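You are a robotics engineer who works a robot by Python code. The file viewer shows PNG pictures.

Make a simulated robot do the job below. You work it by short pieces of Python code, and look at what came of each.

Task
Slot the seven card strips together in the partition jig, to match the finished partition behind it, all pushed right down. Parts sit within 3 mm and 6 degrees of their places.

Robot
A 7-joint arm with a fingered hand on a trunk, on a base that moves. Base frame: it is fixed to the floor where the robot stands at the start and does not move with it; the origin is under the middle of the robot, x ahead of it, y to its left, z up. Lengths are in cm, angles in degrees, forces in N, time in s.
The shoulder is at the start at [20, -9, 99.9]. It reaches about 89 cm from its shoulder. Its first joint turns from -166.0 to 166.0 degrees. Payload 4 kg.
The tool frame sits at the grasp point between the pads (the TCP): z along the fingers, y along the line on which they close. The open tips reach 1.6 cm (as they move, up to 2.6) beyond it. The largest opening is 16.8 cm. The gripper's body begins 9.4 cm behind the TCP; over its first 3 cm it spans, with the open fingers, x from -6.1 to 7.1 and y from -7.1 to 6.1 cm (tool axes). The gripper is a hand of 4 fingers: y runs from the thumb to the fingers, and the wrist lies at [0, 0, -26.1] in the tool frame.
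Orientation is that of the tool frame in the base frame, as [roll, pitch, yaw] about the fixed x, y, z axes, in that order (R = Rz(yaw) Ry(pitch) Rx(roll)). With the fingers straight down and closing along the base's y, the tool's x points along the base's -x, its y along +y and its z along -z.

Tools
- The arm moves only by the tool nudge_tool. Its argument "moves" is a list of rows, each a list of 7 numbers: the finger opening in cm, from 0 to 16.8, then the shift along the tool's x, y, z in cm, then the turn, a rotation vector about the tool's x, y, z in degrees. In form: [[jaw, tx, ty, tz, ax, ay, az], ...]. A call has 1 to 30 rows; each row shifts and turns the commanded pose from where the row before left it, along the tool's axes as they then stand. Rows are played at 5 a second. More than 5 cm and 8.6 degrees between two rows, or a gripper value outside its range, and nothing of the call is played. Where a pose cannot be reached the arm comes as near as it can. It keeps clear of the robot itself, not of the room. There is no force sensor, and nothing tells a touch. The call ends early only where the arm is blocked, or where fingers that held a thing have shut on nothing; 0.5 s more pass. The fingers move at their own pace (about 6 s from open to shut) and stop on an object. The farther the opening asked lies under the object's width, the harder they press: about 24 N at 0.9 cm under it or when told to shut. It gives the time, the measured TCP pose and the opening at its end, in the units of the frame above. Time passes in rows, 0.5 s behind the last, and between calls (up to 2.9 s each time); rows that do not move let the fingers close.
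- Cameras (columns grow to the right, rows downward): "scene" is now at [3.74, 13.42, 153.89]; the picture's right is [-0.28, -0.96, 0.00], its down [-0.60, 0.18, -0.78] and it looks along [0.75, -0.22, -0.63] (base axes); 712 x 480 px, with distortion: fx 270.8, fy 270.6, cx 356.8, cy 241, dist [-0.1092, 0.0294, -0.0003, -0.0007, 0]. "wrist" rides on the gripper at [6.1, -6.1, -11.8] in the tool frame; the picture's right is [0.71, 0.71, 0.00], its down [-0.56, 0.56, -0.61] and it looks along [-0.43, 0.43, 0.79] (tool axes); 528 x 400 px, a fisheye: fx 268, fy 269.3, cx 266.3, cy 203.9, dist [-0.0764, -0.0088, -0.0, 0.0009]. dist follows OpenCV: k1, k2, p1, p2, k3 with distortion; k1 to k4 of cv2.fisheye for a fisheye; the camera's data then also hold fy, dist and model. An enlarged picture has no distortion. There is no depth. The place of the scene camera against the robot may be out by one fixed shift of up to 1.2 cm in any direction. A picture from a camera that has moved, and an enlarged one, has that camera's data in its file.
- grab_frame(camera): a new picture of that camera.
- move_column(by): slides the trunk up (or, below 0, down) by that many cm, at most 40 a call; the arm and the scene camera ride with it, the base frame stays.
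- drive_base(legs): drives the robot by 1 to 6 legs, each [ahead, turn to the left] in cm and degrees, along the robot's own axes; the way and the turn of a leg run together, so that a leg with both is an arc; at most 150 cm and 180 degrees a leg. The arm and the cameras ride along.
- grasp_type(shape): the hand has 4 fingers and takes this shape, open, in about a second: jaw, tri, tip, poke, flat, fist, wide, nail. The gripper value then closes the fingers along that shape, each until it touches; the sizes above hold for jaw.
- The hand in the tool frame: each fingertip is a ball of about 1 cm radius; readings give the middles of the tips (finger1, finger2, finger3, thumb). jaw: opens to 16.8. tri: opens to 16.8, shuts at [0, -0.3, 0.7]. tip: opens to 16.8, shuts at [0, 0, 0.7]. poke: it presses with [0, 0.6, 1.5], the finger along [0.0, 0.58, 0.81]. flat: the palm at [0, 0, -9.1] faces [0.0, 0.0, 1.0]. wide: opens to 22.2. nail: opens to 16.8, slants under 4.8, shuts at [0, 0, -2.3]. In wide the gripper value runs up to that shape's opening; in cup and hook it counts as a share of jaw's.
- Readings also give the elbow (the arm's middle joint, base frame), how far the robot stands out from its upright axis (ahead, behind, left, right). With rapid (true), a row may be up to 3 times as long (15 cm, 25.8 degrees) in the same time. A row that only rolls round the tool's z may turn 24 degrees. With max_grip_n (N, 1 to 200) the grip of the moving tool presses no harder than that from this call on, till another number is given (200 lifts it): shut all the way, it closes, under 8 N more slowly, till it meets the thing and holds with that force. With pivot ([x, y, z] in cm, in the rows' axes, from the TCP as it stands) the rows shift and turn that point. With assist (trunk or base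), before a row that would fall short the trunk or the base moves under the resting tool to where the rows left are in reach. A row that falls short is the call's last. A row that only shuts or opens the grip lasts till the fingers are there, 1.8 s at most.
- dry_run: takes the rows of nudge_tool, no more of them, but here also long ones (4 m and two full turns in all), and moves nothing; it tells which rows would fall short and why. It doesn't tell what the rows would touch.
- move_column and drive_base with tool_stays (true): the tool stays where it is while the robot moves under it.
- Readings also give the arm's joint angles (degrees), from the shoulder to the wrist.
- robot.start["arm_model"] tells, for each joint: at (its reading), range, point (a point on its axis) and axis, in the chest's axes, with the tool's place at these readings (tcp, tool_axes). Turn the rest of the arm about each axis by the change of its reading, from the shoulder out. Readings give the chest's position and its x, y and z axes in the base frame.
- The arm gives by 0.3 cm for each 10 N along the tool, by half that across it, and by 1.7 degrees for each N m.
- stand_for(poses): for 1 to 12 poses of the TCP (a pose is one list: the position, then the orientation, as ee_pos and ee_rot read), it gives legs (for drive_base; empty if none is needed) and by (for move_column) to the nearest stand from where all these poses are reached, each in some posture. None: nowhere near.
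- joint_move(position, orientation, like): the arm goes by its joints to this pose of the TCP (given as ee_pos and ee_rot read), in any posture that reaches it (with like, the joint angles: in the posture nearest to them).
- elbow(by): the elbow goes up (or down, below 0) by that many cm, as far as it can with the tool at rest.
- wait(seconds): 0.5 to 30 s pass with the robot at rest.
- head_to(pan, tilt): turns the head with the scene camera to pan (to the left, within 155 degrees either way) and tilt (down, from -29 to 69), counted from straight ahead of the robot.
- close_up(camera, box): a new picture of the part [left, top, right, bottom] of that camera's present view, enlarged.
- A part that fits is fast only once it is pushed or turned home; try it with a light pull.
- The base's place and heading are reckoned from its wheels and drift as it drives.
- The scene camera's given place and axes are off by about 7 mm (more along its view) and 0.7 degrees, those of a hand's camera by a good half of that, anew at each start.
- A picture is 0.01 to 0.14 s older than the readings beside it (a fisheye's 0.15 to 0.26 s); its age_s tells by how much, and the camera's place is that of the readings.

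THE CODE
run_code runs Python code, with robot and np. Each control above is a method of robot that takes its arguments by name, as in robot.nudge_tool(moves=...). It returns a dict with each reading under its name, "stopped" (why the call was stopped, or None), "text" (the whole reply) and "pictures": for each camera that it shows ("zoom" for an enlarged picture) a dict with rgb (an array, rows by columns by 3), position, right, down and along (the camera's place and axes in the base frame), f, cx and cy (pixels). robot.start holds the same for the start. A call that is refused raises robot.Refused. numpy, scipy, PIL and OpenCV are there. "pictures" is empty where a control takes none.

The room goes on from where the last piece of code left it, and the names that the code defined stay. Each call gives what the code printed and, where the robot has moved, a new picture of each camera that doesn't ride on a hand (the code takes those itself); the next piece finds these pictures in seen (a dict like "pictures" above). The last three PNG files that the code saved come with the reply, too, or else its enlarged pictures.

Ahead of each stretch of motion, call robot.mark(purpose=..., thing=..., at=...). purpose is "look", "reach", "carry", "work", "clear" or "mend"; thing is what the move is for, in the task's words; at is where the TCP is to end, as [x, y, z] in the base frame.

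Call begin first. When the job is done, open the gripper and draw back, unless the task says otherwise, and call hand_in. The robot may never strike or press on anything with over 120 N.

Request:
begin()

```text
The code runs in /workdir/runs/start0.
clock: 0.0
ee_pos: [33.43, 19.34, 111.59]
ee_rot: [179.9, 0.1, 179.9]
width: 16.8
shape: jaw
fingertips: [[9.27, -0.02, 0.82], [0.01, 9.37, 0.72], [-9.3, 0.05, 0.7], [0.04, -9.29, 0.71]]
joint angles: [32.7, -89.7, 0.3, 89.7, -33.3, 90.0, 0.3]
elbow: [22.1, -5.94, 134.24]
trunk travel left (down, up): [-56.3, 2.7]
robot x, y, heading: [0.53, 0.1, 0.0]
stands out: [44.0, 25.5, 29.9, 26.7]
chest position: [0.09, 0.08, 107.83]
chest axes: [[1.0, 0.0, 0.0], [0.0, 1.0, -0.0001], [0.0, 0.0001, 1.0]]
head pan, tilt: [-16.5, 38.7]
at 0 s; pictures: scene
```

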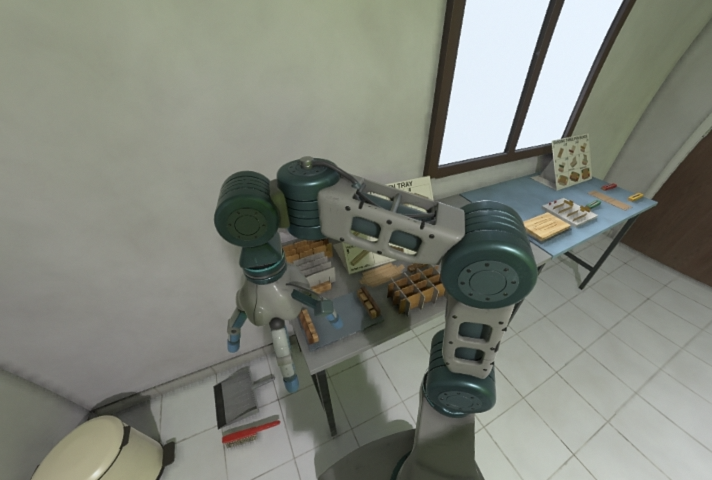

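```python
print(robot.start.keys())
print(robot.start['arm_model'])
from PIL import Image
def save(p,name):
    Image.fromarray(p['rgb']).save(name)
z=robot.close_up(camera='scene',box=[270,210,470,370])
print(z['text'])
save(z['pictures']['zoom'],'a.png')
w=robot.grab_frame(camera='wrist')
print(w['text'])
save(w['pictures']['wrist'],'b.png')
for k,v in w['pictures']['wrist'].items():
    if k!='rgb': print(k,v)
for k,v in z['pictures']['zoom'].items():
    if k!='rgb': print(k,v)
    else: print(v.shape)
```

```text
dict_keys(['stopped', 'text', 'clock', 'ee_pos', 'ee_rot', 'width', 'shape', 'fingertips', 'joint angles', 'elbow', 'trunk travel left (down, up)', 'robot x, y, heading', 'stands out', 'chest position', 'chest axes', 'head pan, tilt', 'pictures', 'arm_model'])
{'at': [32.74, -89.71, 0.26, 89.75, -33.3, 89.99, 0.29], 'range': [[-164.0, 164.0], [-135.0, 135.0], [-84.0, 118.0], [2.0, 147.0], [-84.0, 84.0], [-115.0, 115.0], [-172.0, 172.0]], 'point': [[6.0, 0.0, -15.97], [19.96, -8.98, -7.97], [19.96, -8.98, 0.01], [21.99, -5.87, 26.22], [33.51, 11.86, 29.81], [33.48, 19.35, 29.81], [33.48, 19.35, 22.81]], 'axis': [[0.0, 0.0001, -1.0], [0.0, 0.0001, -1.0], [-0.8384, 0.545, 0.0], [-0.8384, 0.545, 0.0], [0.0, 0.0, -1.0], [-1.0, -0.0049, 0.0], [0.0, 0.0001, -1.0]], 'slides': [False, False, False, False, False, False, False], 'tcp': [33.48, 19.36, 3.73], 'tool_axes': [[-1.0, 0.0002, 0.0], [0.0002, 1.0, 0.0001], [0.0, 0.0001, -1.0]]}
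2.89 times; it has an f, cx and cy of its own
taken
position [ 27.31  13.26 123.48]
right [-7.059e-01  7.083e-01  3.000e-04]
down [0.5591 0.557  0.6141]
along [ 0.4348  0.4337 -0.7892]
f 268.0
cx 266.3
cy 203.9
fy 269.3
dist [-0.0764 -0.0088 -0.      0.0009]
model fisheye
age_s 0.214
position [  3.74  13.42 153.89]
right [-2.844e-01 -9.587e-01  1.000e-04]
down [-0.5999  0.1779 -0.78  ]
along [ 0.7478 -0.2219 -0.6257]
f 781.9
cx 314.6
cy 91.2
age_s 0.036
(481, 712, 3)
at 0 s; pictures: a.png, b.png
```

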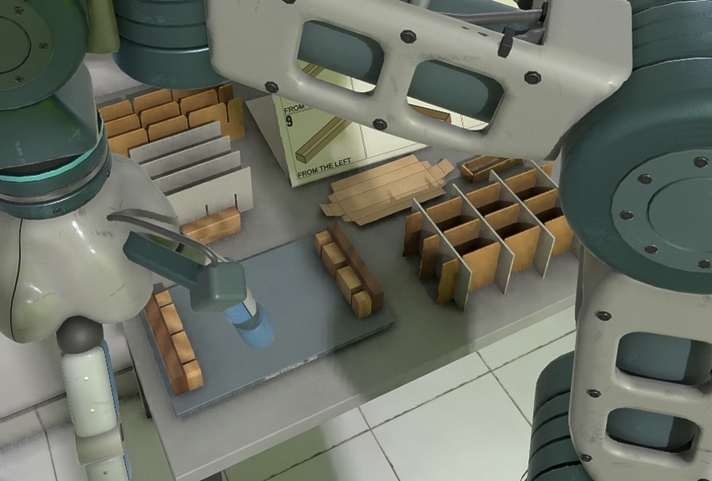

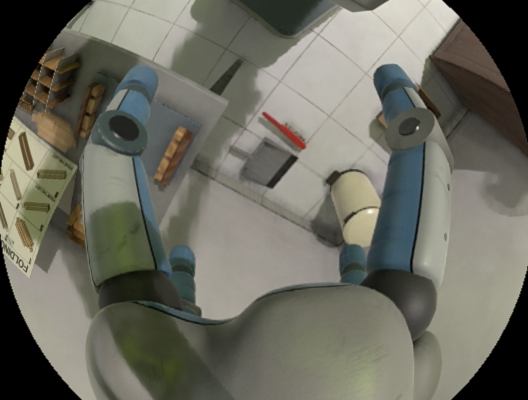

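```python
Z={}
for n,b in dict(jig=[285,270,405,351],rack=[270,225,390,306],model=[360,250,480,331]).items():
    z=robot.close_up(camera='scene',box=b)
    Z[n]=z['pictures']['zoom']
    print(z['text'],{k:v for k,v in Z[n].items() if k!='rgb'})
    im=Image.fromarray(Z[n]['rgb']); im=im.resize((im.width*2,im.height*2),Image.LANCZOS); im.save(n+'.png')
```

```text
5.73 times; it has an f, cx and cy of its own {'position': array([  3.74,  13.42, 153.89]), 'right': array([-2.844e-01, -9.587e-01,  1.000e-04]), 'down': array([-0.5999,  0.1779, -0.78  ]), 'along': array([ 0.7478, -0.2219, -0.6257]), 'f': 1552.1, 'cx': 425.7, 'cy': -166.5, 'age_s': 0.036}
5.84 times; it has an f, cx and cy of its own {'position': array([  3.74,  13.42, 153.89]), 'right': array([-2.844e-01, -9.587e-01,  1.000e-04]), 'down': array([-0.5999,  0.1779, -0.78  ]), 'along': array([ 0.7478, -0.2219, -0.6257]), 'f': 1580.8, 'cx': 515.6, 'cy': 94.5, 'age_s': 0.036}
5.71 times; it has an f, cx and cy of its own {'position': array([  3.74,  13.42, 153.89]), 'right': array([-2.844e-01, -9.587e-01,  1.000e-04]), 'down': array([-0.5999,  0.1779, -0.78  ]), 'along': array([ 0.7478, -0.2219, -0.6257]), 'f': 1545.5, 'cx': -17.6, 'cy': -51.7, 'age_s': 0.036}
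at 0 s; pictures: jig.png, rack.png, model.png
```

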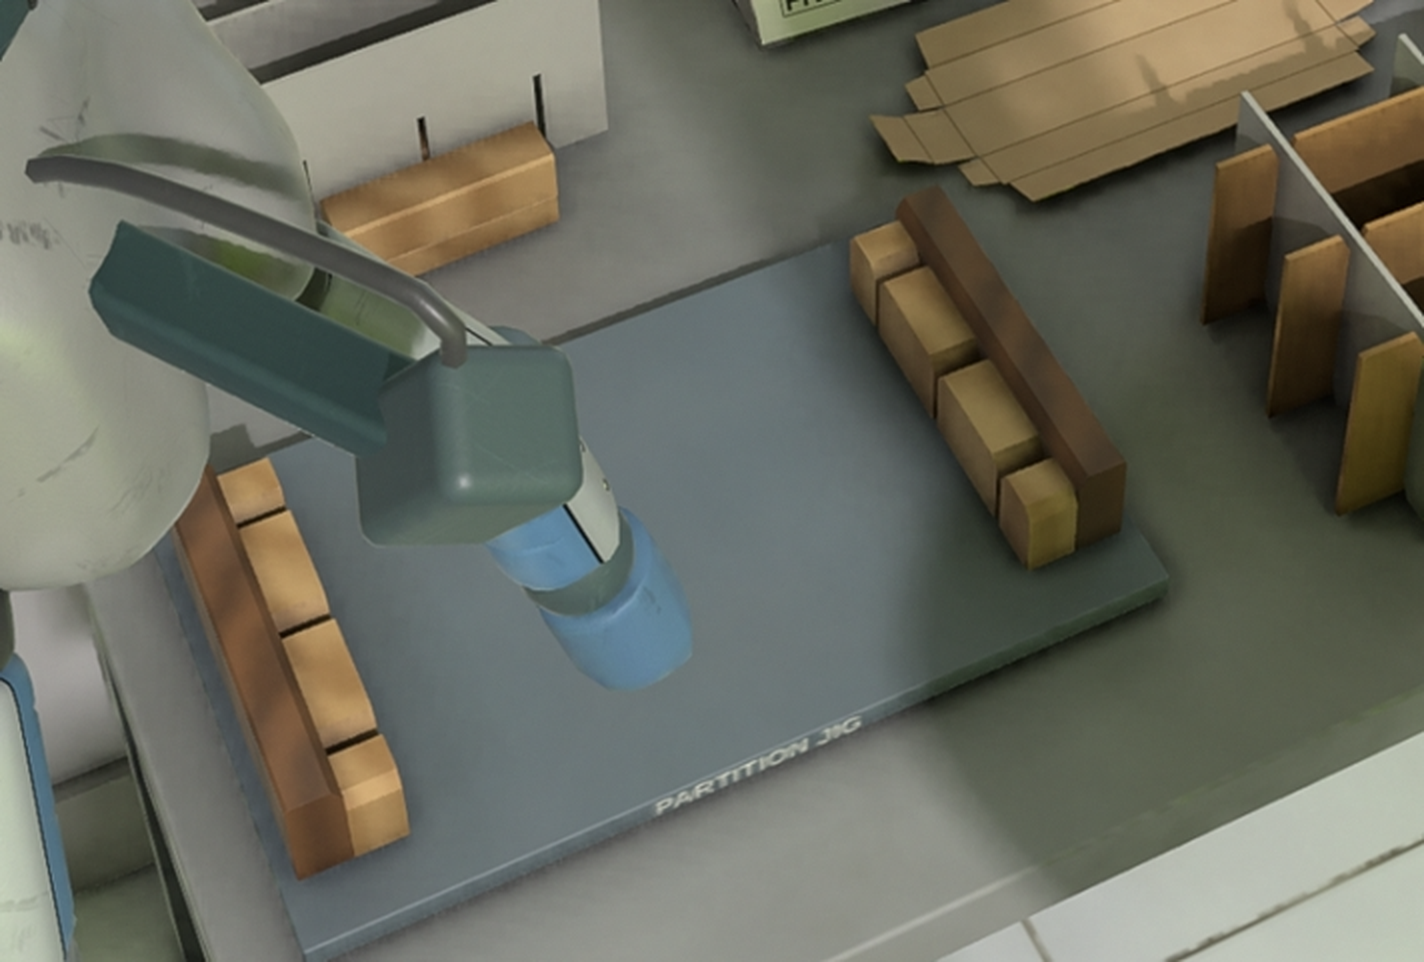

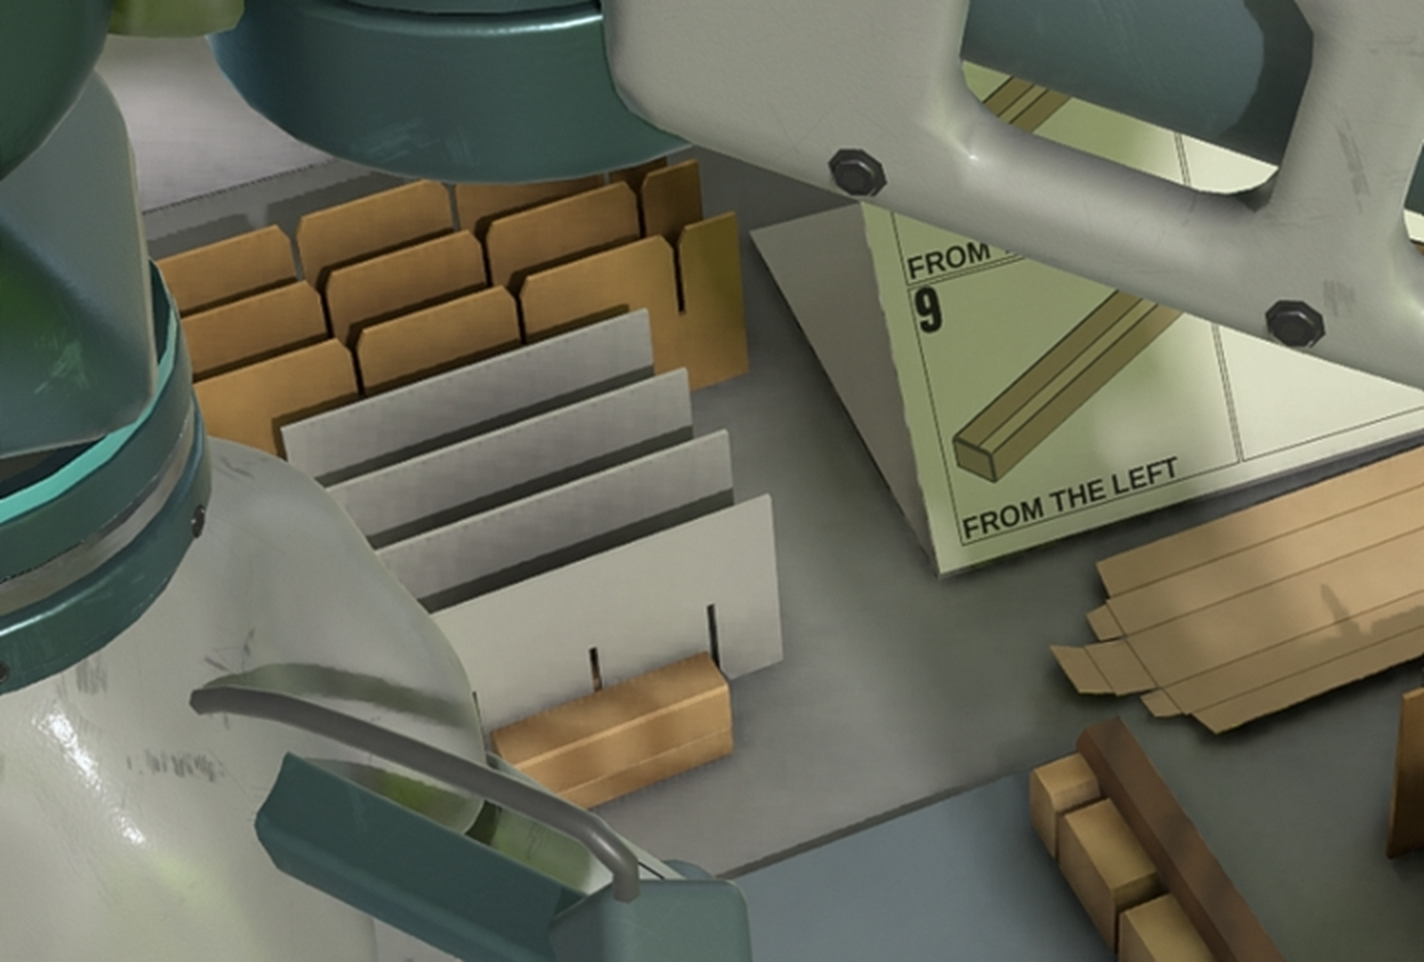

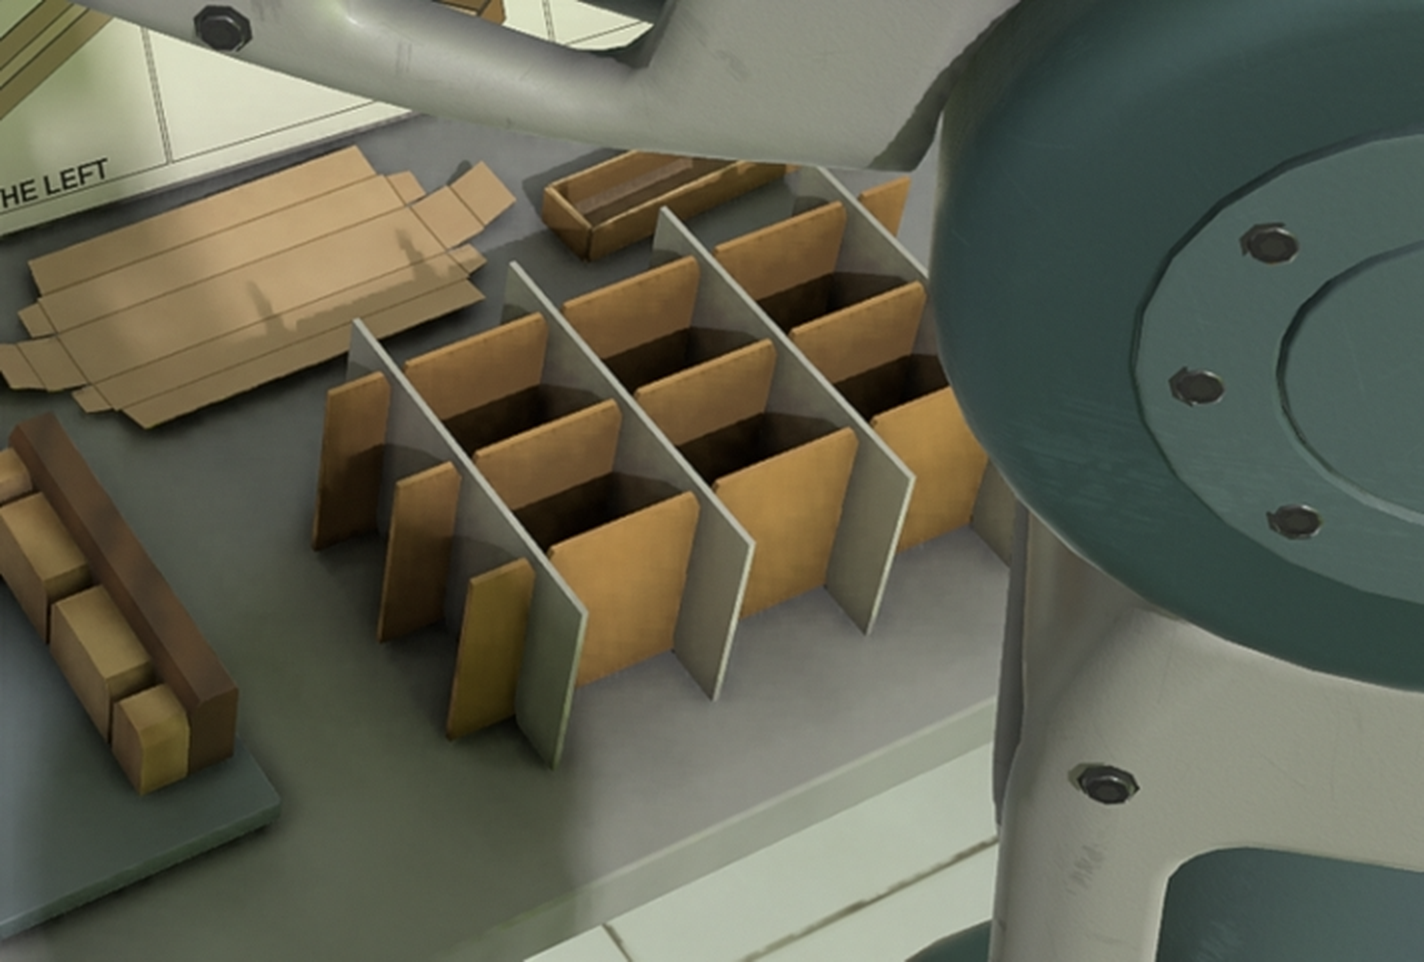

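```python
for n,b in dict(wj=[120,80,240,200],wm=[10,30,130,150]).items():
    z=robot.close_up(camera='wrist',box=b)
    Z[n]=z['pictures']['zoom']
    print(z['text'],{k:v for k,v in Z[n].items() if k!='rgb'},Z[n]['rgb'].shape)
    im=Image.fromarray(Z[n]['rgb']); im=im.resize((im.width*2,im.height*2),Image.LANCZOS); im.save(n+'.png')
```

```text
3.22 times; it has an f, cx and cy of its own {'position': array([ 27.31,  13.26, 123.48]), 'right': array([-7.059e-01,  7.083e-01,  3.000e-04]), 'down': array([0.5591, 0.557 , 0.6141]), 'along': array([ 0.4348,  0.4337, -0.7892]), 'f': 864.3, 'cx': 613.0, 'cy': 528.6, 'age_s': 0.214} (528, 528, 3)
1.03 times; it has an f, cx and cy of its own {'position': array([ 27.31,  13.26, 123.48]), 'right': array([-7.059e-01,  7.083e-01,  3.000e-04]), 'down': array([0.5591, 0.557 , 0.6141]), 'along': array([ 0.4348,  0.4337, -0.7892]), 'f': 275.8, 'cx': 591.3, 'cy': 591.3, 'age_s': 0.214} (528, 528, 3)
at 0 s; pictures: wj.png, wm.png
```

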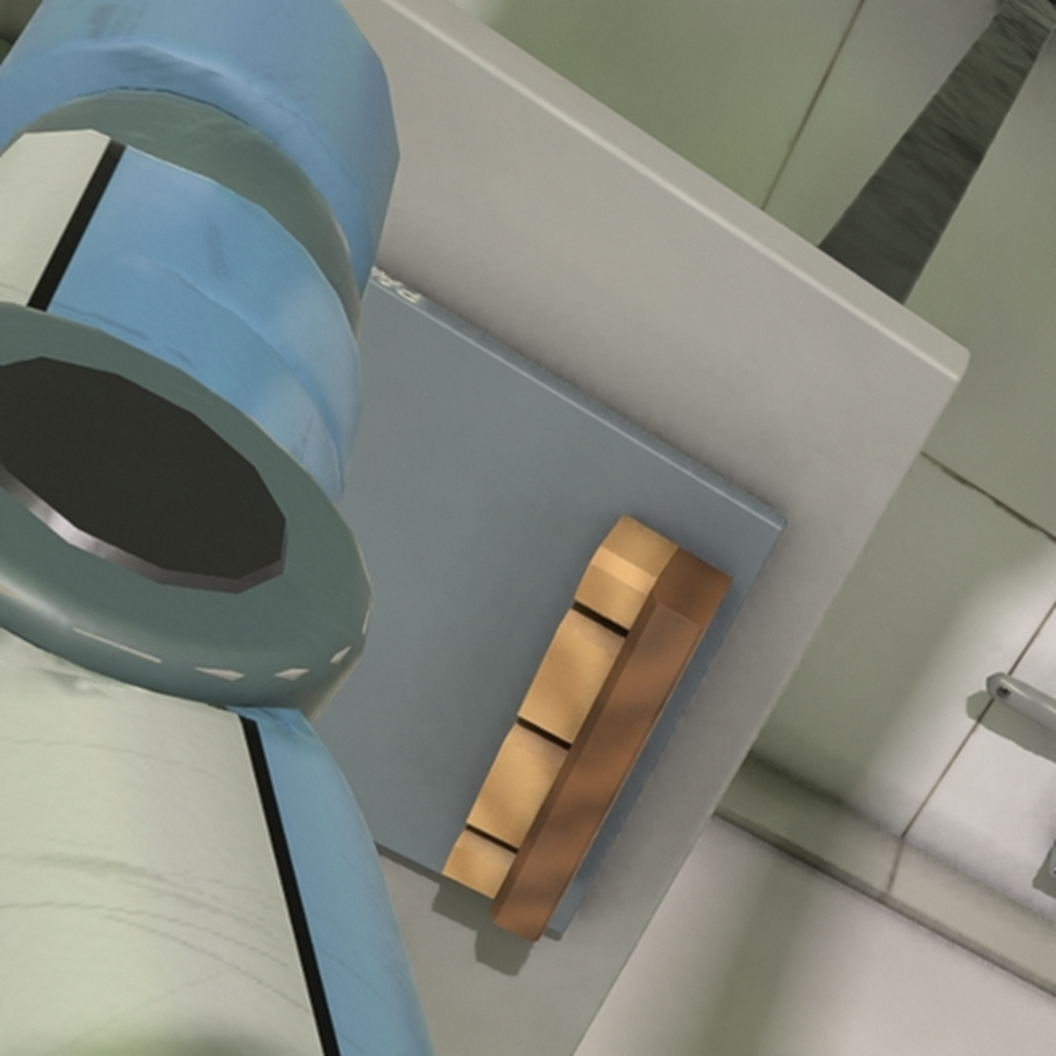

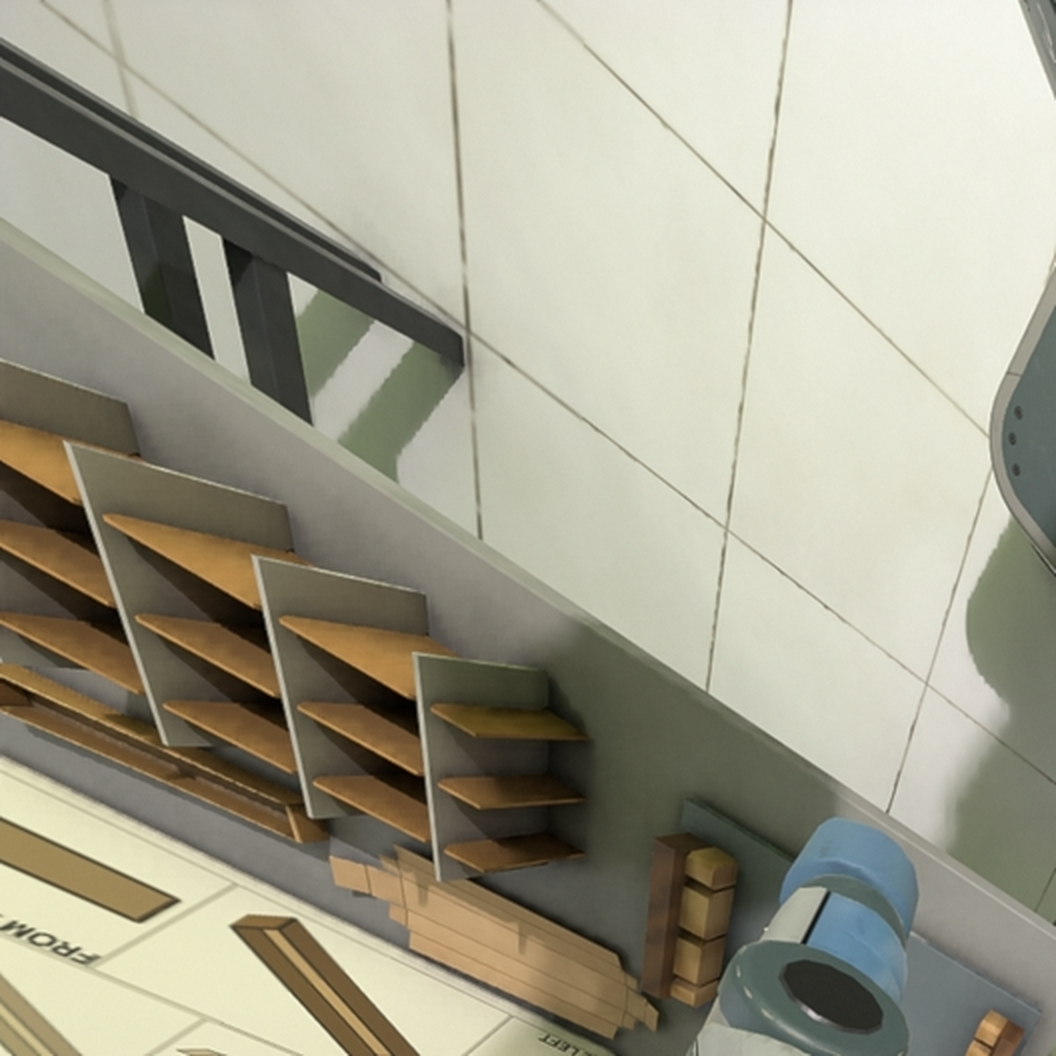

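```python
def ray(p,u,v,s=1):
    # u,v in picture scaled by s (pixel-centre aware)
    u=(u+0.5)/s-0.5; v=(v+0.5)/s-0.5
    d=np.array(p['along'])+np.array(p['right'])*(u-p['cx'])/p['f']+np.array(p['down'])*(v-p['cy'])/p.get('fy',p['f'])
    return np.array(p['position'],float),d/np.linalg.norm(d)
def tri(*rays):
    A=np.zeros((3,3));b=np.zeros(3)
    for o,d in rays:
        M=np.eye(3)-np.outer(d,d);A+=M;b+=M@o
    x=np.linalg.solve(A,b)
    return x,[np.linalg.norm(np.cross(x-o,d)) for o,d in rays]
def onz(r,z):
    o,d=r; return o+d*(z-o[2])/d[2]
np.set_printoptions(precision=2,suppress=True,linewidth=160)
for a,b in [((299,880),(732,578)),((355,858),(679,546)),((409,834),(626,515)),((279,812),(699,624)),((337,789),(651,596)),((305,953),(783,524)),((377,733),(574,605)),((330,617),(518,720)),((287,508),(467,826)),((269,458),(443,873))]:
    print(tri(ray(Z['jig'],*a,2),ray(Z['wj'],*b,2)))
for a,b in [((585,613),(416,654)),((753,543),(254,557)),((912,476),(66,442)),((554,768),(547,671)),((716,699),(425,594)),((868,633),(286,505)),((356,320),(438,879)),((513,262),(310,818)),((664,208),(164,745))]:
    print(tri(ray(Z['model'],*a,2),ray(Z['wm'],*b,2)))
```

```text
(array([45.8 , 15.52, 85.5 ]), [np.float64(0.9028328714608013), np.float64(0.9028328714608095)])
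(array([47.01, 14.24, 83.7 ]), [np.float64(0.9439907741221306), np.float64(0.9439907741221254)])
(array([48.43, 12.89, 81.61]), [np.float64(0.9745189884529056), np.float64(0.9745189884529099)])
(array([45.43, 15.49, 89.  ]), [np.float64(0.7520070303391129), np.float64(0.7520070303391129)])
(array([45.23, 14.25, 89.67]), [np.float64(0.8766427598177802), np.float64(0.8766427598177872)])
(array([44.77, 15.71, 83.9 ]), [np.float64(0.8743840155820451), np.float64(0.8743840155820499)])
(array([46.96, 13.19, 88.84]), [np.float64(0.9503111491803593), np.float64(0.9503111491803481)])
(array([ 36.77,  13.45, 108.36]), [np.float64(0.7354707117970378), np.float64(0.735470711797048)])
(array([ 29.29,  13.43, 120.62]), [np.float64(0.1760207034587177), np.float64(0.1760207034587106)])
(array([ 32.15,  13.6 , 117.65]), [np.float64(0.08173897830645846), np.float64(0.08173897830647449)])
(array([ 54.86, -20.99,  79.75]), [np.float64(0.31484170212538237), np.float64(0.3148417021253821)])
(array([ 55.33, -26.6 ,  80.62]), [np.float64(0.4111925806739481), np.float64(0.4111925806739792)])
(array([ 55.84, -32.1 ,  81.33]), [np.float64(0.43909275045710267), np.float64(0.43909275045709295)])
(array([ 55.32, -21.39,  71.01]), [np.float64(0.13775173364414076), np.float64(0.13775173364415194)])
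(array([ 56.05, -27.33,  71.56]), [np.float64(0.25413296398243107), np.float64(0.2541329639824383)])
(array([ 56.52, -32.87,  72.44]), [np.float64(0.3328926760206283), np.float64(0.3328926760206341)])
(array([ 68.39, -18.88,  79.66]), [np.float64(0.6525485161935202), np.float64(0.6525485161935258)])
(array([ 68.82, -24.55,  80.44]), [np.float64(0.7560130914805325), np.float64(0.7560130914805251)])
(array([ 69.15, -30.13,  81.14]), [np.float64(0.7923827747486936), np.float64(0.7923827747486841)])
at 0 s; pictures: none, as the robot has not moved
```

```python
for T in (70,72,74):
    print('T',T)
    for n,pts in dict(jig=[(305,953,1),(1167,576,1),(835,243,1),(299,880,1),(355,858,1),(409,834,1),(1031,570,1),(1075,548,1),(1122,532,1)],
                  rack=[(782,659,0.8),(733,750,0),(748,372,0.8)],
                  model=[(554,768,0),(716,699,0),(868,633,0),(449,738,0),(380,640,0),(314,549,0)]).items():
        for u,v,h in pts: print(n,u,v,onz(ray(Z[n],u,v,2),T+h))
T=72
for H in (7,8,9):
    print(H,[onz(ray(Z['model'],u,v,2),T+H) for u,v in [(585,613),(356,320)]])
    print([onz(ray(Z['rack'],u,v,2),T+H+0.8) for u,v in [(770,493),(727,429),(686,367),(647,308),(281,427),(736,211),(697,160)]])
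```

```text
T 70
jig 305 953 [51.75 15.23 71.  ]
jig 1167 576 [ 56.48 -12.51  71.  ]
jig 835 243 [72.41 -6.35 71.  ]
jig 299 880 [54.   15.05 71.  ]
jig 355 858 [54.22 13.4  71.  ]
jig 409 834 [54.53 11.77 71.  ]
jig 1031 570 [57.9  -8.51 71.  ]
jig 1075 548 [ 58.27 -10.1   71.  ]
jig 1122 532 [ 58.41 -11.73  71.  ]
rack 782 659 [80.07  0.   70.8 ]
rack 733 750 [77.12  2.46 70.  ]
rack 748 372 [95.25 -2.14 70.8 ]
model 554 768 [ 55.79 -21.74  70.  ]
model 716 699 [ 56.74 -27.97  70.  ]
model 868 633 [ 57.7  -34.09  70.  ]
model 449 738 [ 57.82 -18.97  70.  ]
model 380 640 [ 62.08 -18.33  70.  ]
model 314 549 [ 66.29 -17.64  70.  ]
T 72
jig 305 953 [50.59 15.18 73.  ]
jig 1167 576 [ 55.21 -11.89  73.  ]
jig 835 243 [70.75 -5.87 73.  ]
jig 299 880 [52.79 15.01 73.  ]
jig 355 858 [53.  13.4 73. ]
jig 409 834 [53.3  11.81 73.  ]
jig 1031 570 [56.59 -7.98 73.  ]
jig 1075 548 [56.96 -9.53 73.  ]
jig 1122 532 [ 57.09 -11.13  73.  ]
rack 782 659 [78.23  0.32 72.8 ]
rack 733 750 [75.37  2.72 72.  ]
rack 748 372 [93.05 -1.77 72.8 ]
model 554 768 [ 54.55 -20.9   72.  ]
model 716 699 [ 55.47 -26.99  72.  ]
model 868 633 [ 56.42 -32.96  72.  ]
model 449 738 [ 56.53 -18.2   72.  ]
model 380 640 [ 60.69 -17.57  72.  ]
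model 314 549 [ 64.8 -16.9  72. ]
T 74
jig 305 953 [49.43 15.14 75.  ]
jig 1167 576 [ 53.94 -11.26  75.  ]
jig 835 243 [69.09 -5.39 75.  ]
jig 299 880 [51.57 14.98 75.  ]
jig 355 858 [51.79 13.4  75.  ]
jig 409 834 [52.07 11.85 75.  ]
jig 1031 570 [55.28 -7.45 75.  ]
jig 1075 548 [55.64 -8.97 75.  ]
jig 1122 532 [ 55.78 -10.52  75.  ]
rack 782 659 [76.39  0.65 74.8 ]
rack 733 750 [73.63  2.99 74.  ]
rack 748 372 [90.84 -1.39 74.8 ]
model 554 768 [ 53.31 -20.07  74.  ]
model 716 699 [ 54.21 -26.    74.  ]
model 868 633 [ 55.13 -31.83  74.  ]
model 449 738 [ 55.24 -17.43  74.  ]
model 380 640 [ 59.29 -16.82  74.  ]
model 314 549 [ 63.31 -16.16  74.  ]
7 [array([ 54.99, -21.21,  79.  ]), array([ 68.14, -19.17,  79.  ])]
[array([79.22,  0.15, 79.8 ]), array([82.7 ,  0.87, 79.8 ]), array([86.21,  1.57, 79.8 ]), array([89.7 ,  2.27, 79.8 ]), array([87.14, 15.49, 79.8 ]), array([94.19, -1.96, 79.8 ]), array([97.61, -1.2 , 79.8 ])]
8 [array([ 54.31, -20.75,  80.  ]), array([ 67.28, -18.74,  80.  ])]
[array([78.2 ,  0.33, 80.8 ]), array([81.63,  1.04, 80.8 ]), array([85.1 ,  1.73, 80.8 ]), array([88.54,  2.42, 80.8 ]), array([86.01, 15.46, 80.8 ]), array([92.97, -1.76, 80.8 ]), array([96.34, -1.01, 80.8 ])]
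9 [array([ 53.62, -20.29,  81.  ]), array([ 66.42, -18.3 ,  81.  ])]
[array([77.19,  0.51, 81.8 ]), array([80.56,  1.21, 81.8 ]), array([83.98,  1.89, 81.8 ]), array([87.38,  2.57, 81.8 ]), array([84.88, 15.43, 81.8 ]), array([91.75, -1.55, 81.8 ]), array([95.07, -0.81, 81.8 ])]
at 0 s; pictures: none, as the robot has not moved
```

```python
import cv2
S0=robot.start['pictures']['scene']
def rayd(p,u,v):
    K=np.array([[p['f'],0,p['cx']],[0,p['fy'],p['cy']],[0,0,1.]])
    pt=np.array([[[u,v]]],float)
    if p.get('model')=='fisheye': q=cv2.fisheye.undistortPoints(pt,K,np.array(p['dist'],float))[0,0]
    else: q=cv2.undistortPoints(pt,K,np.array(p['dist'],float))[0,0]
    d=np.array(p['along'])+np.array(p['right'])*q[0]+np.array(p['down'])*q[1]
    return np.array(p['position'],float),d/np.linalg.norm(d)
print('leg foot',onz(rayd(S0,333,436),0))
print('base front',[onz(rayd(S0,u,v),25) for u,v in [(318,455),(340,437),(380,430),(410,428)]])
print('wall',[onz(rayd(S0,u,v),0) for u,v in [(170,388),(260,355)]])
print('table corner',onz(rayd(S0,310,372),72),onz(rayd(S0,440,318),72))
print('table back',[onz(ray(Z['rack'],u,v,2),72) for u,v in [(145,213),(335,160)]])
print('sign',[onz(ray(Z['rack'],u,v,2),72) for u,v in [(940,575),(751,233),(1424,408)]])
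print('sign top right',[onz(rayd(S0,430,177),h) for h in (95,100,105)])
print(robot.stand_for(poses=[[94,10,79,180,0,100],[94,10,90,180,0,100],[56,2.5,79,180,0,100],[60,12,79,180,0,-170],[62,-6,79,180,0,-170]])['text'])
z=robot.close_up(camera='scene',box=[280,330,500,479]);save(z['pictures']['zoom'],'a.png')
z=robot.close_up(camera='scene',box=[310,160,460,261]);save(z['pictures']['zoom'],'b.png');Z['sign']=z['pictures']['zoom']
```

```text
leg foot [43.69 13.72  0.  ]
base front [array([32.18, 20.94, 25.  ]), array([36.04, 10.99, 25.  ]), array([33.8 , -5.67, 25.  ]), array([ 30.72, -18.  ,  25.  ])]
wall [array([90.02, 98.04,  0.  ]), array([98.05, 46.81,  0.  ])]
table corner [44.06 16.41 72.  ] [ 50.3  -31.83  72.  ]
table back [array([110.47,  19.68,  72.  ]), array([111.8 ,  11.79,  72.  ])]
sign [array([81.32, -6.17, 72.  ]), array([102.15,  -3.86,  72.  ]), array([ 84.6 , -26.17,  72.  ])]
sign top right [array([113.  , -57.42,  95.  ]), array([103.73, -51.4 , 100.  ]), array([ 94.45, -45.39, 105.  ])]
legs: [[0.0, -33.7], [27.04, 0.0], [0.0, 63.7]]
by: 0.0
at 0 s; pictures: scene, a.png, b.png
```

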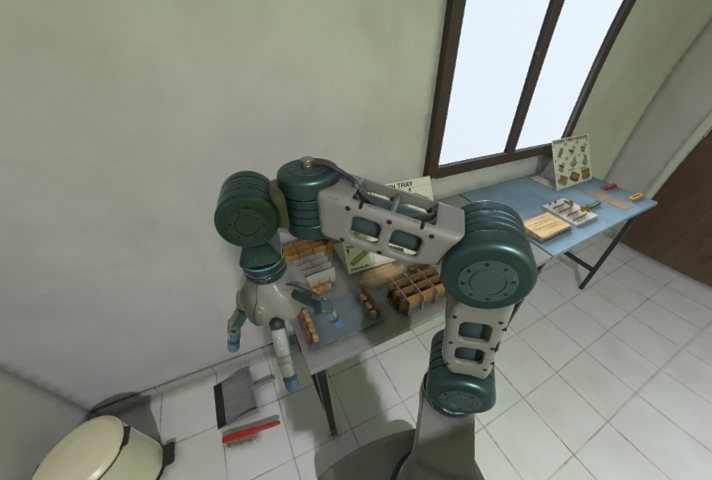

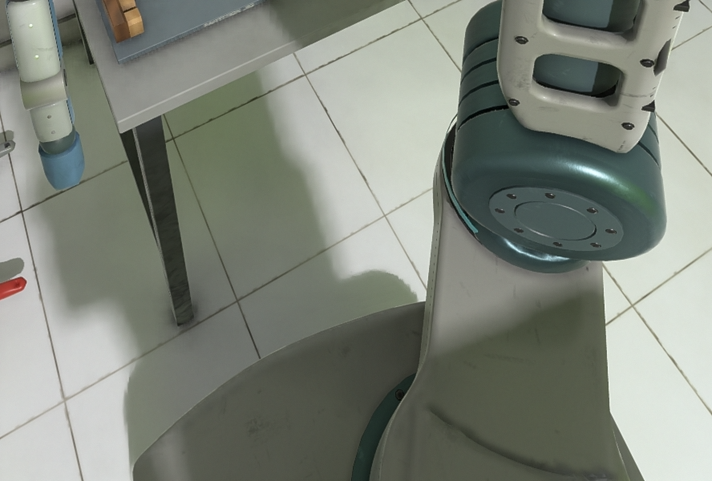

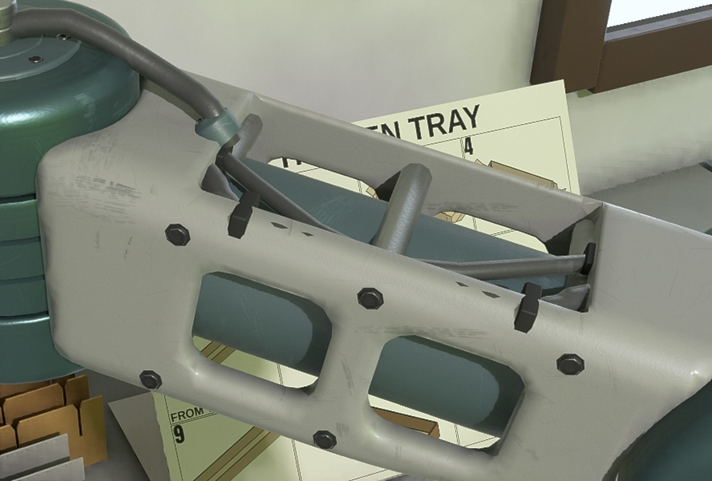

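```python
for n,b in dict(wb=[190,0,370,110]).items():
    z=robot.close_up(camera='wrist',box=b)
    Z[n]=z['pictures']['zoom']
    print(z['text'],{k:v for k,v in Z[n].items() if k!='rgb'},Z[n]['rgb'].shape)
    im=Image.fromarray(Z[n]['rgb']); im=im.resize((im.width*2,im.height*2),Image.LANCZOS); im.save(n+'.png')
z=robot.close_up(camera='scene',box=[290,360,440,479]);Z['sb']=z['pictures']['zoom']
im=Image.fromarray(Z['sb']['rgb']); im=im.resize((im.width*2,im.height*2),Image.LANCZOS); im.save('sb.png')
```

```text
1.97 times; it has an f, cx and cy of its own {'position': array([ 27.31,  13.26, 123.48]), 'right': array([-0.71,  0.71,  0.  ]), 'down': array([0.56, 0.56, 0.61]), 'along': array([ 0.43,  0.43, -0.79]), 'f': 527.6, 'cx': 216.4, 'cy': 665.4, 'age_s': 0.214} (528, 528, 3)
at 0 s; pictures: wb.png, sb.png
```

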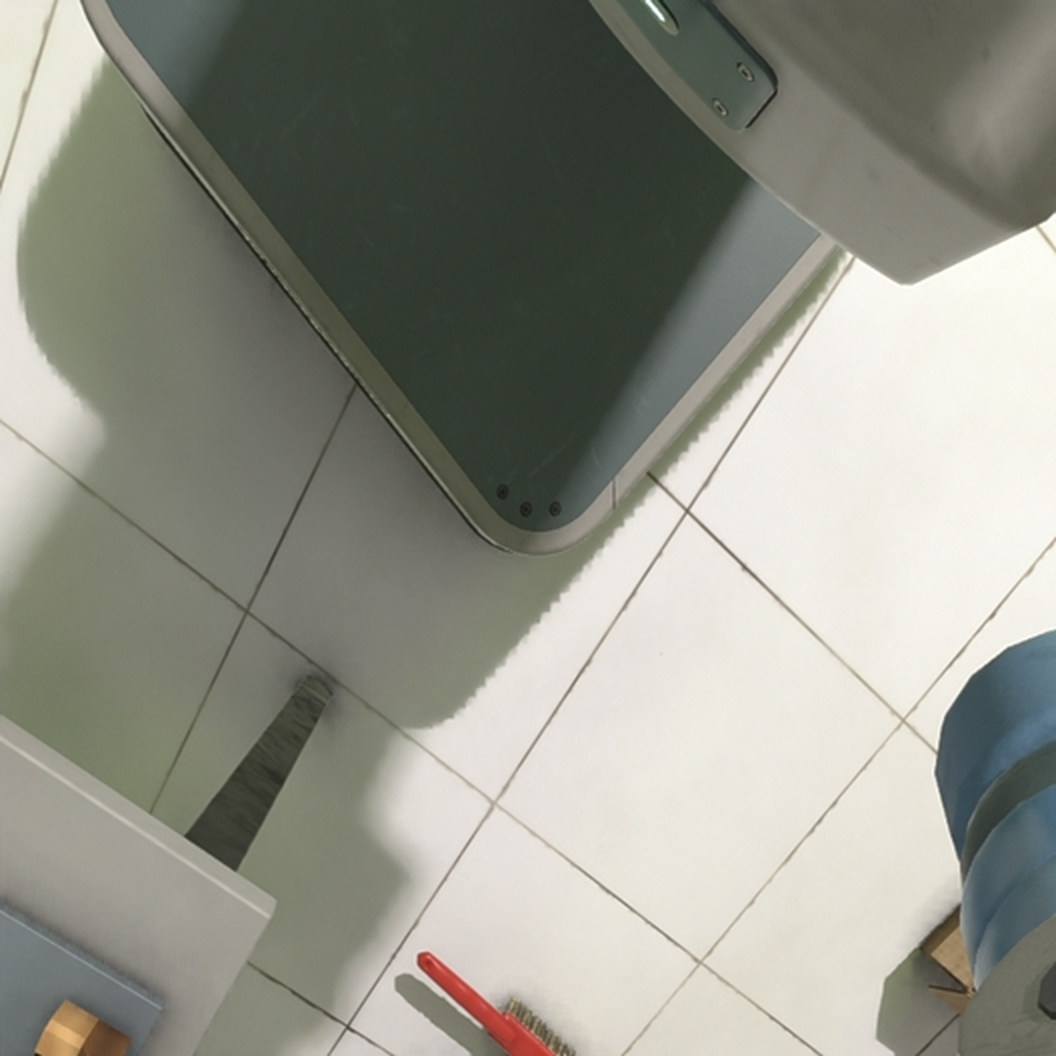

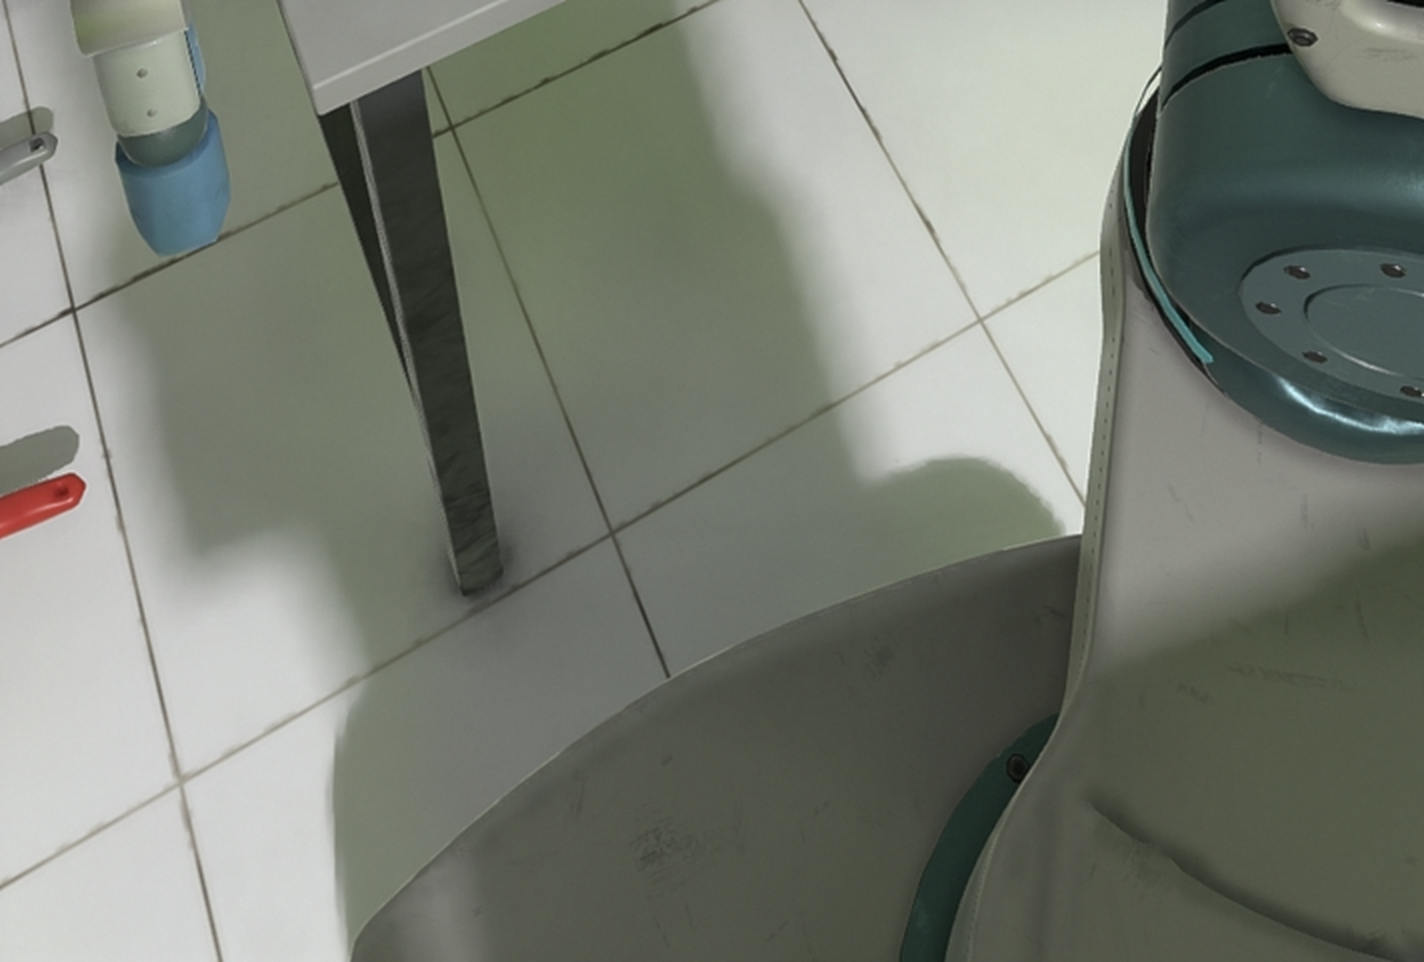

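```python
p=Z['wb']
for h in (20,28,35):
    print(h,[onz(ray(p,u,v,2),h)[:2] for u,v in [(80,0),(100,45),(160,135),(350,380),(480,535),(530,555),(585,535),(620,505),(840,250)]])
print('leg',onz(ray(p,305,678,2),0),onz(ray(p,332,685,2),0), onz(ray(Z['sb'],463,596,2),0),onz(ray(Z['sb'],503,578,2),0))
for h in (20,30,50,65): print(h,onz(ray(p,185,835,2),h),onz(ray(p,237,868,2),h),onz(ray(Z['sb'],420,70,2),h),onz(ray(Z['sb'],353,100,2),h))
for h in (75,80,85,88):
    print('shelf',h,[onz(ray(p,u,v,2),h)[:2] for u,v in [(590,0),(750,175),(903,285)]],[onz(ray(Z['sb'],u,v,2),h)[:2] for u,v in [(1080,535),(670,678),(355,940)]])
# floor tile crossings in both
for a,b in [((611,534),(248,611)),((181,782),(494,803)),((74,310),(349,1025))]:
    print(onz(ray(Z['sb'],*a,2),0),onz(ray(p,*b,2),0))
```

```text
20 [array([ 25.04, -20.23]), array([ 25.71, -18.3 ]), array([ 26.18, -13.3 ]), array([26.27,  3.68]), array([25.79, 16.95]), array([23.87, 20.67]), array([19.99, 22.78]), array([16.89, 23.27]), array([-2.62, 23.18])]
28 [array([ 25.22, -17.64]), array([ 25.83, -15.86]), array([ 26.27, -11.24]), array([26.35,  4.42]), array([25.91, 16.67]), array([24.14, 20.09]), array([20.56, 22.04]), array([17.69, 22.5 ]), array([-0.3 , 22.41])]
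35 [array([ 25.37, -15.38]), array([ 25.94, -13.72]), array([26.34, -9.45]), array([26.42,  5.07]), array([26.01, 16.42]), array([24.37, 19.59]), array([21.05, 21.4 ]), array([18.4 , 21.82]), array([ 1.72, 21.74])]
leg [45.73 13.55  0.  ] [44.28 15.86  0.  ] [43.63 14.42  0.  ] [43.84 11.64  0.  ]
20 [59.75 13.74 20.  ] [58.64 18.87 20.  ] [69.09 10.79 20.  ] [68.37 15.67 20.  ]
30 [56.61 13.7  30.  ] [55.62 18.33 30.  ] [64.21 10.98 30.  ] [63.54 15.5  30.  ]
50 [50.34 13.6  50.  ] [49.56 17.24 50.  ] [54.45 11.38 50.  ] [53.89 15.17 50.  ]
65 [45.64 13.53 65.  ] [45.02 16.43 65.  ] [47.13 11.67 65.  ] [46.65 14.91 65.  ]
shelf 75 [array([15.67,  8.18]), array([14.39, 14.45]), array([12.27, 20.08])] [array([19.77, -7.09]), array([20.04,  7.8 ]), array([16.68, 18.93])]
shelf 80 [array([16.87,  8.7 ]), array([15.72, 14.33]), array([13.82, 19.38])] [array([18.75, -5.79]), array([19.01,  8.16]), array([15.86, 18.58])]
shelf 85 [array([18.07,  9.23]), array([17.05, 14.21]), array([15.37, 18.67])] [array([17.74, -4.49]), array([17.98,  8.51]), array([15.04, 18.23])]
shelf 88 [array([18.79,  9.54]), array([17.85, 14.13]), array([16.3 , 18.25])] [array([17.13, -3.71]), array([17.36,  8.73]), array([14.55, 18.02])]
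[44.15  4.03  0.  ] [45.41  6.02  0.  ]
[39.3  33.41  0.  ] [40.18 35.28  0.  ]
[68.74 38.32  0.  ] [69.29 40.76  0.  ]
at 0 s; pictures: none, as the robot has not moved
```

```python
def rot2(a):
    a=np.radians(a);return np.array([[np.cos(a),-np.sin(a)],[np.sin(a),np.cos(a)]])
legpts=np.array([[44,11.6],[48.5,12.2],[43.6,16]])
def sdf(l):
    q=np.abs(l)-np.array([20,16.5]);return np.linalg.norm(np.maximum(q,0))+min(max(q),0)-6
shelf=np.array([[19,0],[18,9],[15,19],[18,-9],[15,-19]])
e0=np.array([44.06,16.41]);en=np.array([np.cos(np.radians(7.4)),np.sin(np.radians(7.4))])
def sim(legs):
    c=np.array([0.53,0.1]);th=0;m1=m2=99
    for d,t in legs:
        for i in range(30):
            th+=t/60;c=c+rot2(th)@np.array([d/30,0]);th+=t/60
            m1=min(m1,*[sdf(rot2(-th)@(l-c)) for l in legpts])
            m2=min(m2,*[-(c+rot2(th)@s-e0)@en for s in shelf])
    j1=c+rot2(th)@np.array([5.6,0])
    return c,th,m1,m2,np.linalg.norm(j1-[94.3,10.6])
res=[]
for a in range(-60,-15,2):
  for d in range(22,36,1):
    for t in range(0,70,5):
        c,th,m1,m2,r=sim([[0,a],[d,t]])
        if m1>4 and m2>2.0: res.append((r,a,d,t,c,th,m1,m2))
res.sort(key=lambda x:x[0])
for r in res[:12]:print(r)
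print(sim([[0,-24],[25,0]]),sim([[0,-33.7],[27.04,0],[0,63.7]]))
z=robot.close_up(camera='wrist',box=[280,0,420,20]);Z['wt']=z['pictures']['zoom']
im=Image.fromarray(Z['wt']['rgb']); im=im.resize((im.width*2,im.height*2),Image.LANCZOS); im.save('wt.png')
for h in (80,85,88,92,96):
    print(h,[np.linalg.norm(onz(ray(Z['sb'],u,v,2),h)[:2]-[6.1,0.08]) for u,v in [(1057,713),(1000,755),(940,835),(900,940)]])
```

```text
(np.float64(67.55621614130733), -54, 30, 50, array([ 25.94, -13.99]), -3.999999999999899, np.float64(4.2847908688098215), np.float64(2.4556075241092468))
(np.float64(67.64695901819621), -58, 31, 55, array([ 26.23, -15.04]), -3.000000000000072, np.float64(5.030787249700687), np.float64(2.4049645645261553))
(np.float64(67.7656701447403), -48, 29, 40, array([ 25.62, -13.24]), -7.999999999999994, np.float64(4.656539632891988), np.float64(2.3622854477661392))
(np.float64(67.77818624964854), -52, 30, 45, array([ 25.98, -14.3 ]), -7.000000000000021, np.float64(5.399957462364771), np.float64(2.216058698768376))
(np.float64(67.87129189248306), -56, 31, 50, array([ 26.27, -15.36]), -5.999999999999873, np.float64(6.170694151383554), np.float64(2.1406612194027086))
(np.float64(68.04385603616565), -60, 32, 55, array([ 26.5 , -16.44]), -5.000000000000053, np.float64(6.960644798474924), np.float64(2.1368503628567637))
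(np.float64(68.22976064093564), -58, 30, 55, array([ 25.4 , -14.55]), -3.000000000000072, np.float64(4.586545198663831), np.float64(3.1641316139549867))
(np.float64(68.23470208604536), -38, 27, 25, array([ 24.71, -11.43]), -12.999999999999972, np.float64(4.2815510249724085), np.float64(2.0954743180258175))
(np.float64(68.38682068830545), -52, 29, 45, array([ 25.13, -13.82]), -7.000000000000021, np.float64(5.027023583675842), np.float64(2.9953699419399875))
(np.float64(68.4086124187202), -48, 28, 40, array([ 24.75, -12.78]), -7.999999999999994, np.float64(4.321415421042683), np.float64(3.160978347674921))
(np.float64(68.44472521054678), -56, 30, 50, array([ 25.44, -14.87]), -5.999999999999873, np.float64(5.761344472144735), np.float64(2.899749726502609))
(np.float64(68.58142883400133), -60, 31, 55, array([ 25.68, -15.92]), -5.000000000000053, np.float64(6.516402747438075), np.float64(2.8749295053986548))
(array([ 23.37, -10.07]), -23.99999999999998, np.float64(5.686614637394925), np.float64(1.2268869827319289), np.float64(69.70083660886668)) (array([ 23.03, -14.9 ]), 30.0, np.float64(1.883899690543073), np.float64(1.098167196267303), np.float64(70.1968851106418))
80 [np.float64(9.233209612855381), np.float64(8.333861903571401), np.float64(7.247542189384128), np.float64(6.36380619408758)]
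85 [np.float64(8.193624246924903), np.float64(7.555086150153624), np.float64(6.8484691514126705), np.float64(6.353307545278907)]
88 [np.float64(7.615189881596127), np.float64(7.145276317516244), np.float64(6.67352374898261), np.float64(6.4006301186589)]
92 [np.float64(6.914614272233521), np.float64(6.682502539564495), np.float64(6.523774187732978), np.float64(6.524599416903245)]
96 [np.float64(6.319298020839147), np.float64(6.334301693586939), np.float64(6.475296380288752), np.float64(6.714482213569903)]
at 0 s; pictures: wt.png
```

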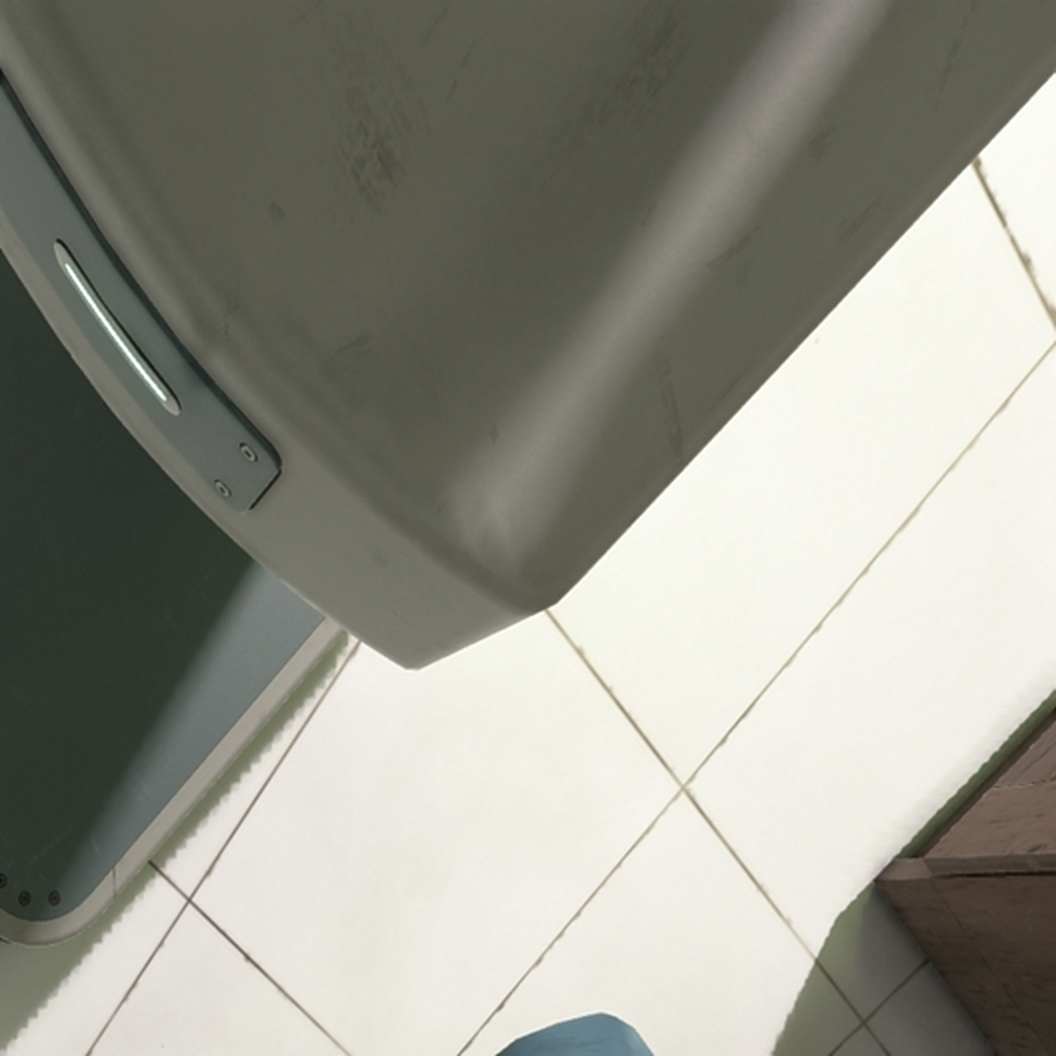

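```python
x,e=tri(ray(Z['wt'],551,607,2),ray(Z['sb'],355,940,2));print(x,e)
for h in (70,74,78,82,86): print(onz(ray(Z['wt'],413,669,2),h),onz(ray(Z['wt'],551,607,2),h+8))
for L in ([[0,-40],[27,25]],[[0,-44],[27.5,32]],[[0,-46],[28,36]],[[0,-48],[28.5,38]]): print(L,sim(L))
```

```text
[14.3  18.52 90.4 ] [np.float64(0.6828093405483558), np.float64(0.6828093405483634)]
[10.61 20.86 70.  ] [ 9.56 21.43 78.  ]
[11.86 20.29 74.  ] [11.12 20.71 82.  ]
[13.11 19.73 78.  ] [12.69 19.99 86.  ]
[14.36 19.16 82.  ] [14.25 19.27 90.  ]
[15.6  18.59 86.  ] [15.81 18.56 94.  ]
[[0, -40], [27, 25]] (array([ 24.29, -12.27]), -14.999999999999995, np.float64(5.656683840545277), np.float64(2.1905258728270045), np.float64(69.02634645662415))
[[0, -44], [27.5, 32]] (array([ 24.5 , -12.64]), -12.000000000000021, np.float64(5.268619669697205), np.float64(2.6825738952584453), np.float64(68.80035117184536))
[[0, -46], [28, 36]] (array([ 24.85, -12.83]), -9.999999999999906, np.float64(4.884780027681078), np.float64(2.8223177683118172), np.float64(68.43538653178253))
[[0, -48], [28.5, 38]] (array([ 25.  , -13.47]), -9.999999999999986, np.float64(5.48352779522946), np.float64(2.7509148247848985), np.float64(68.52061770285881))
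at 0 s; pictures: none, as the robot has not moved
```

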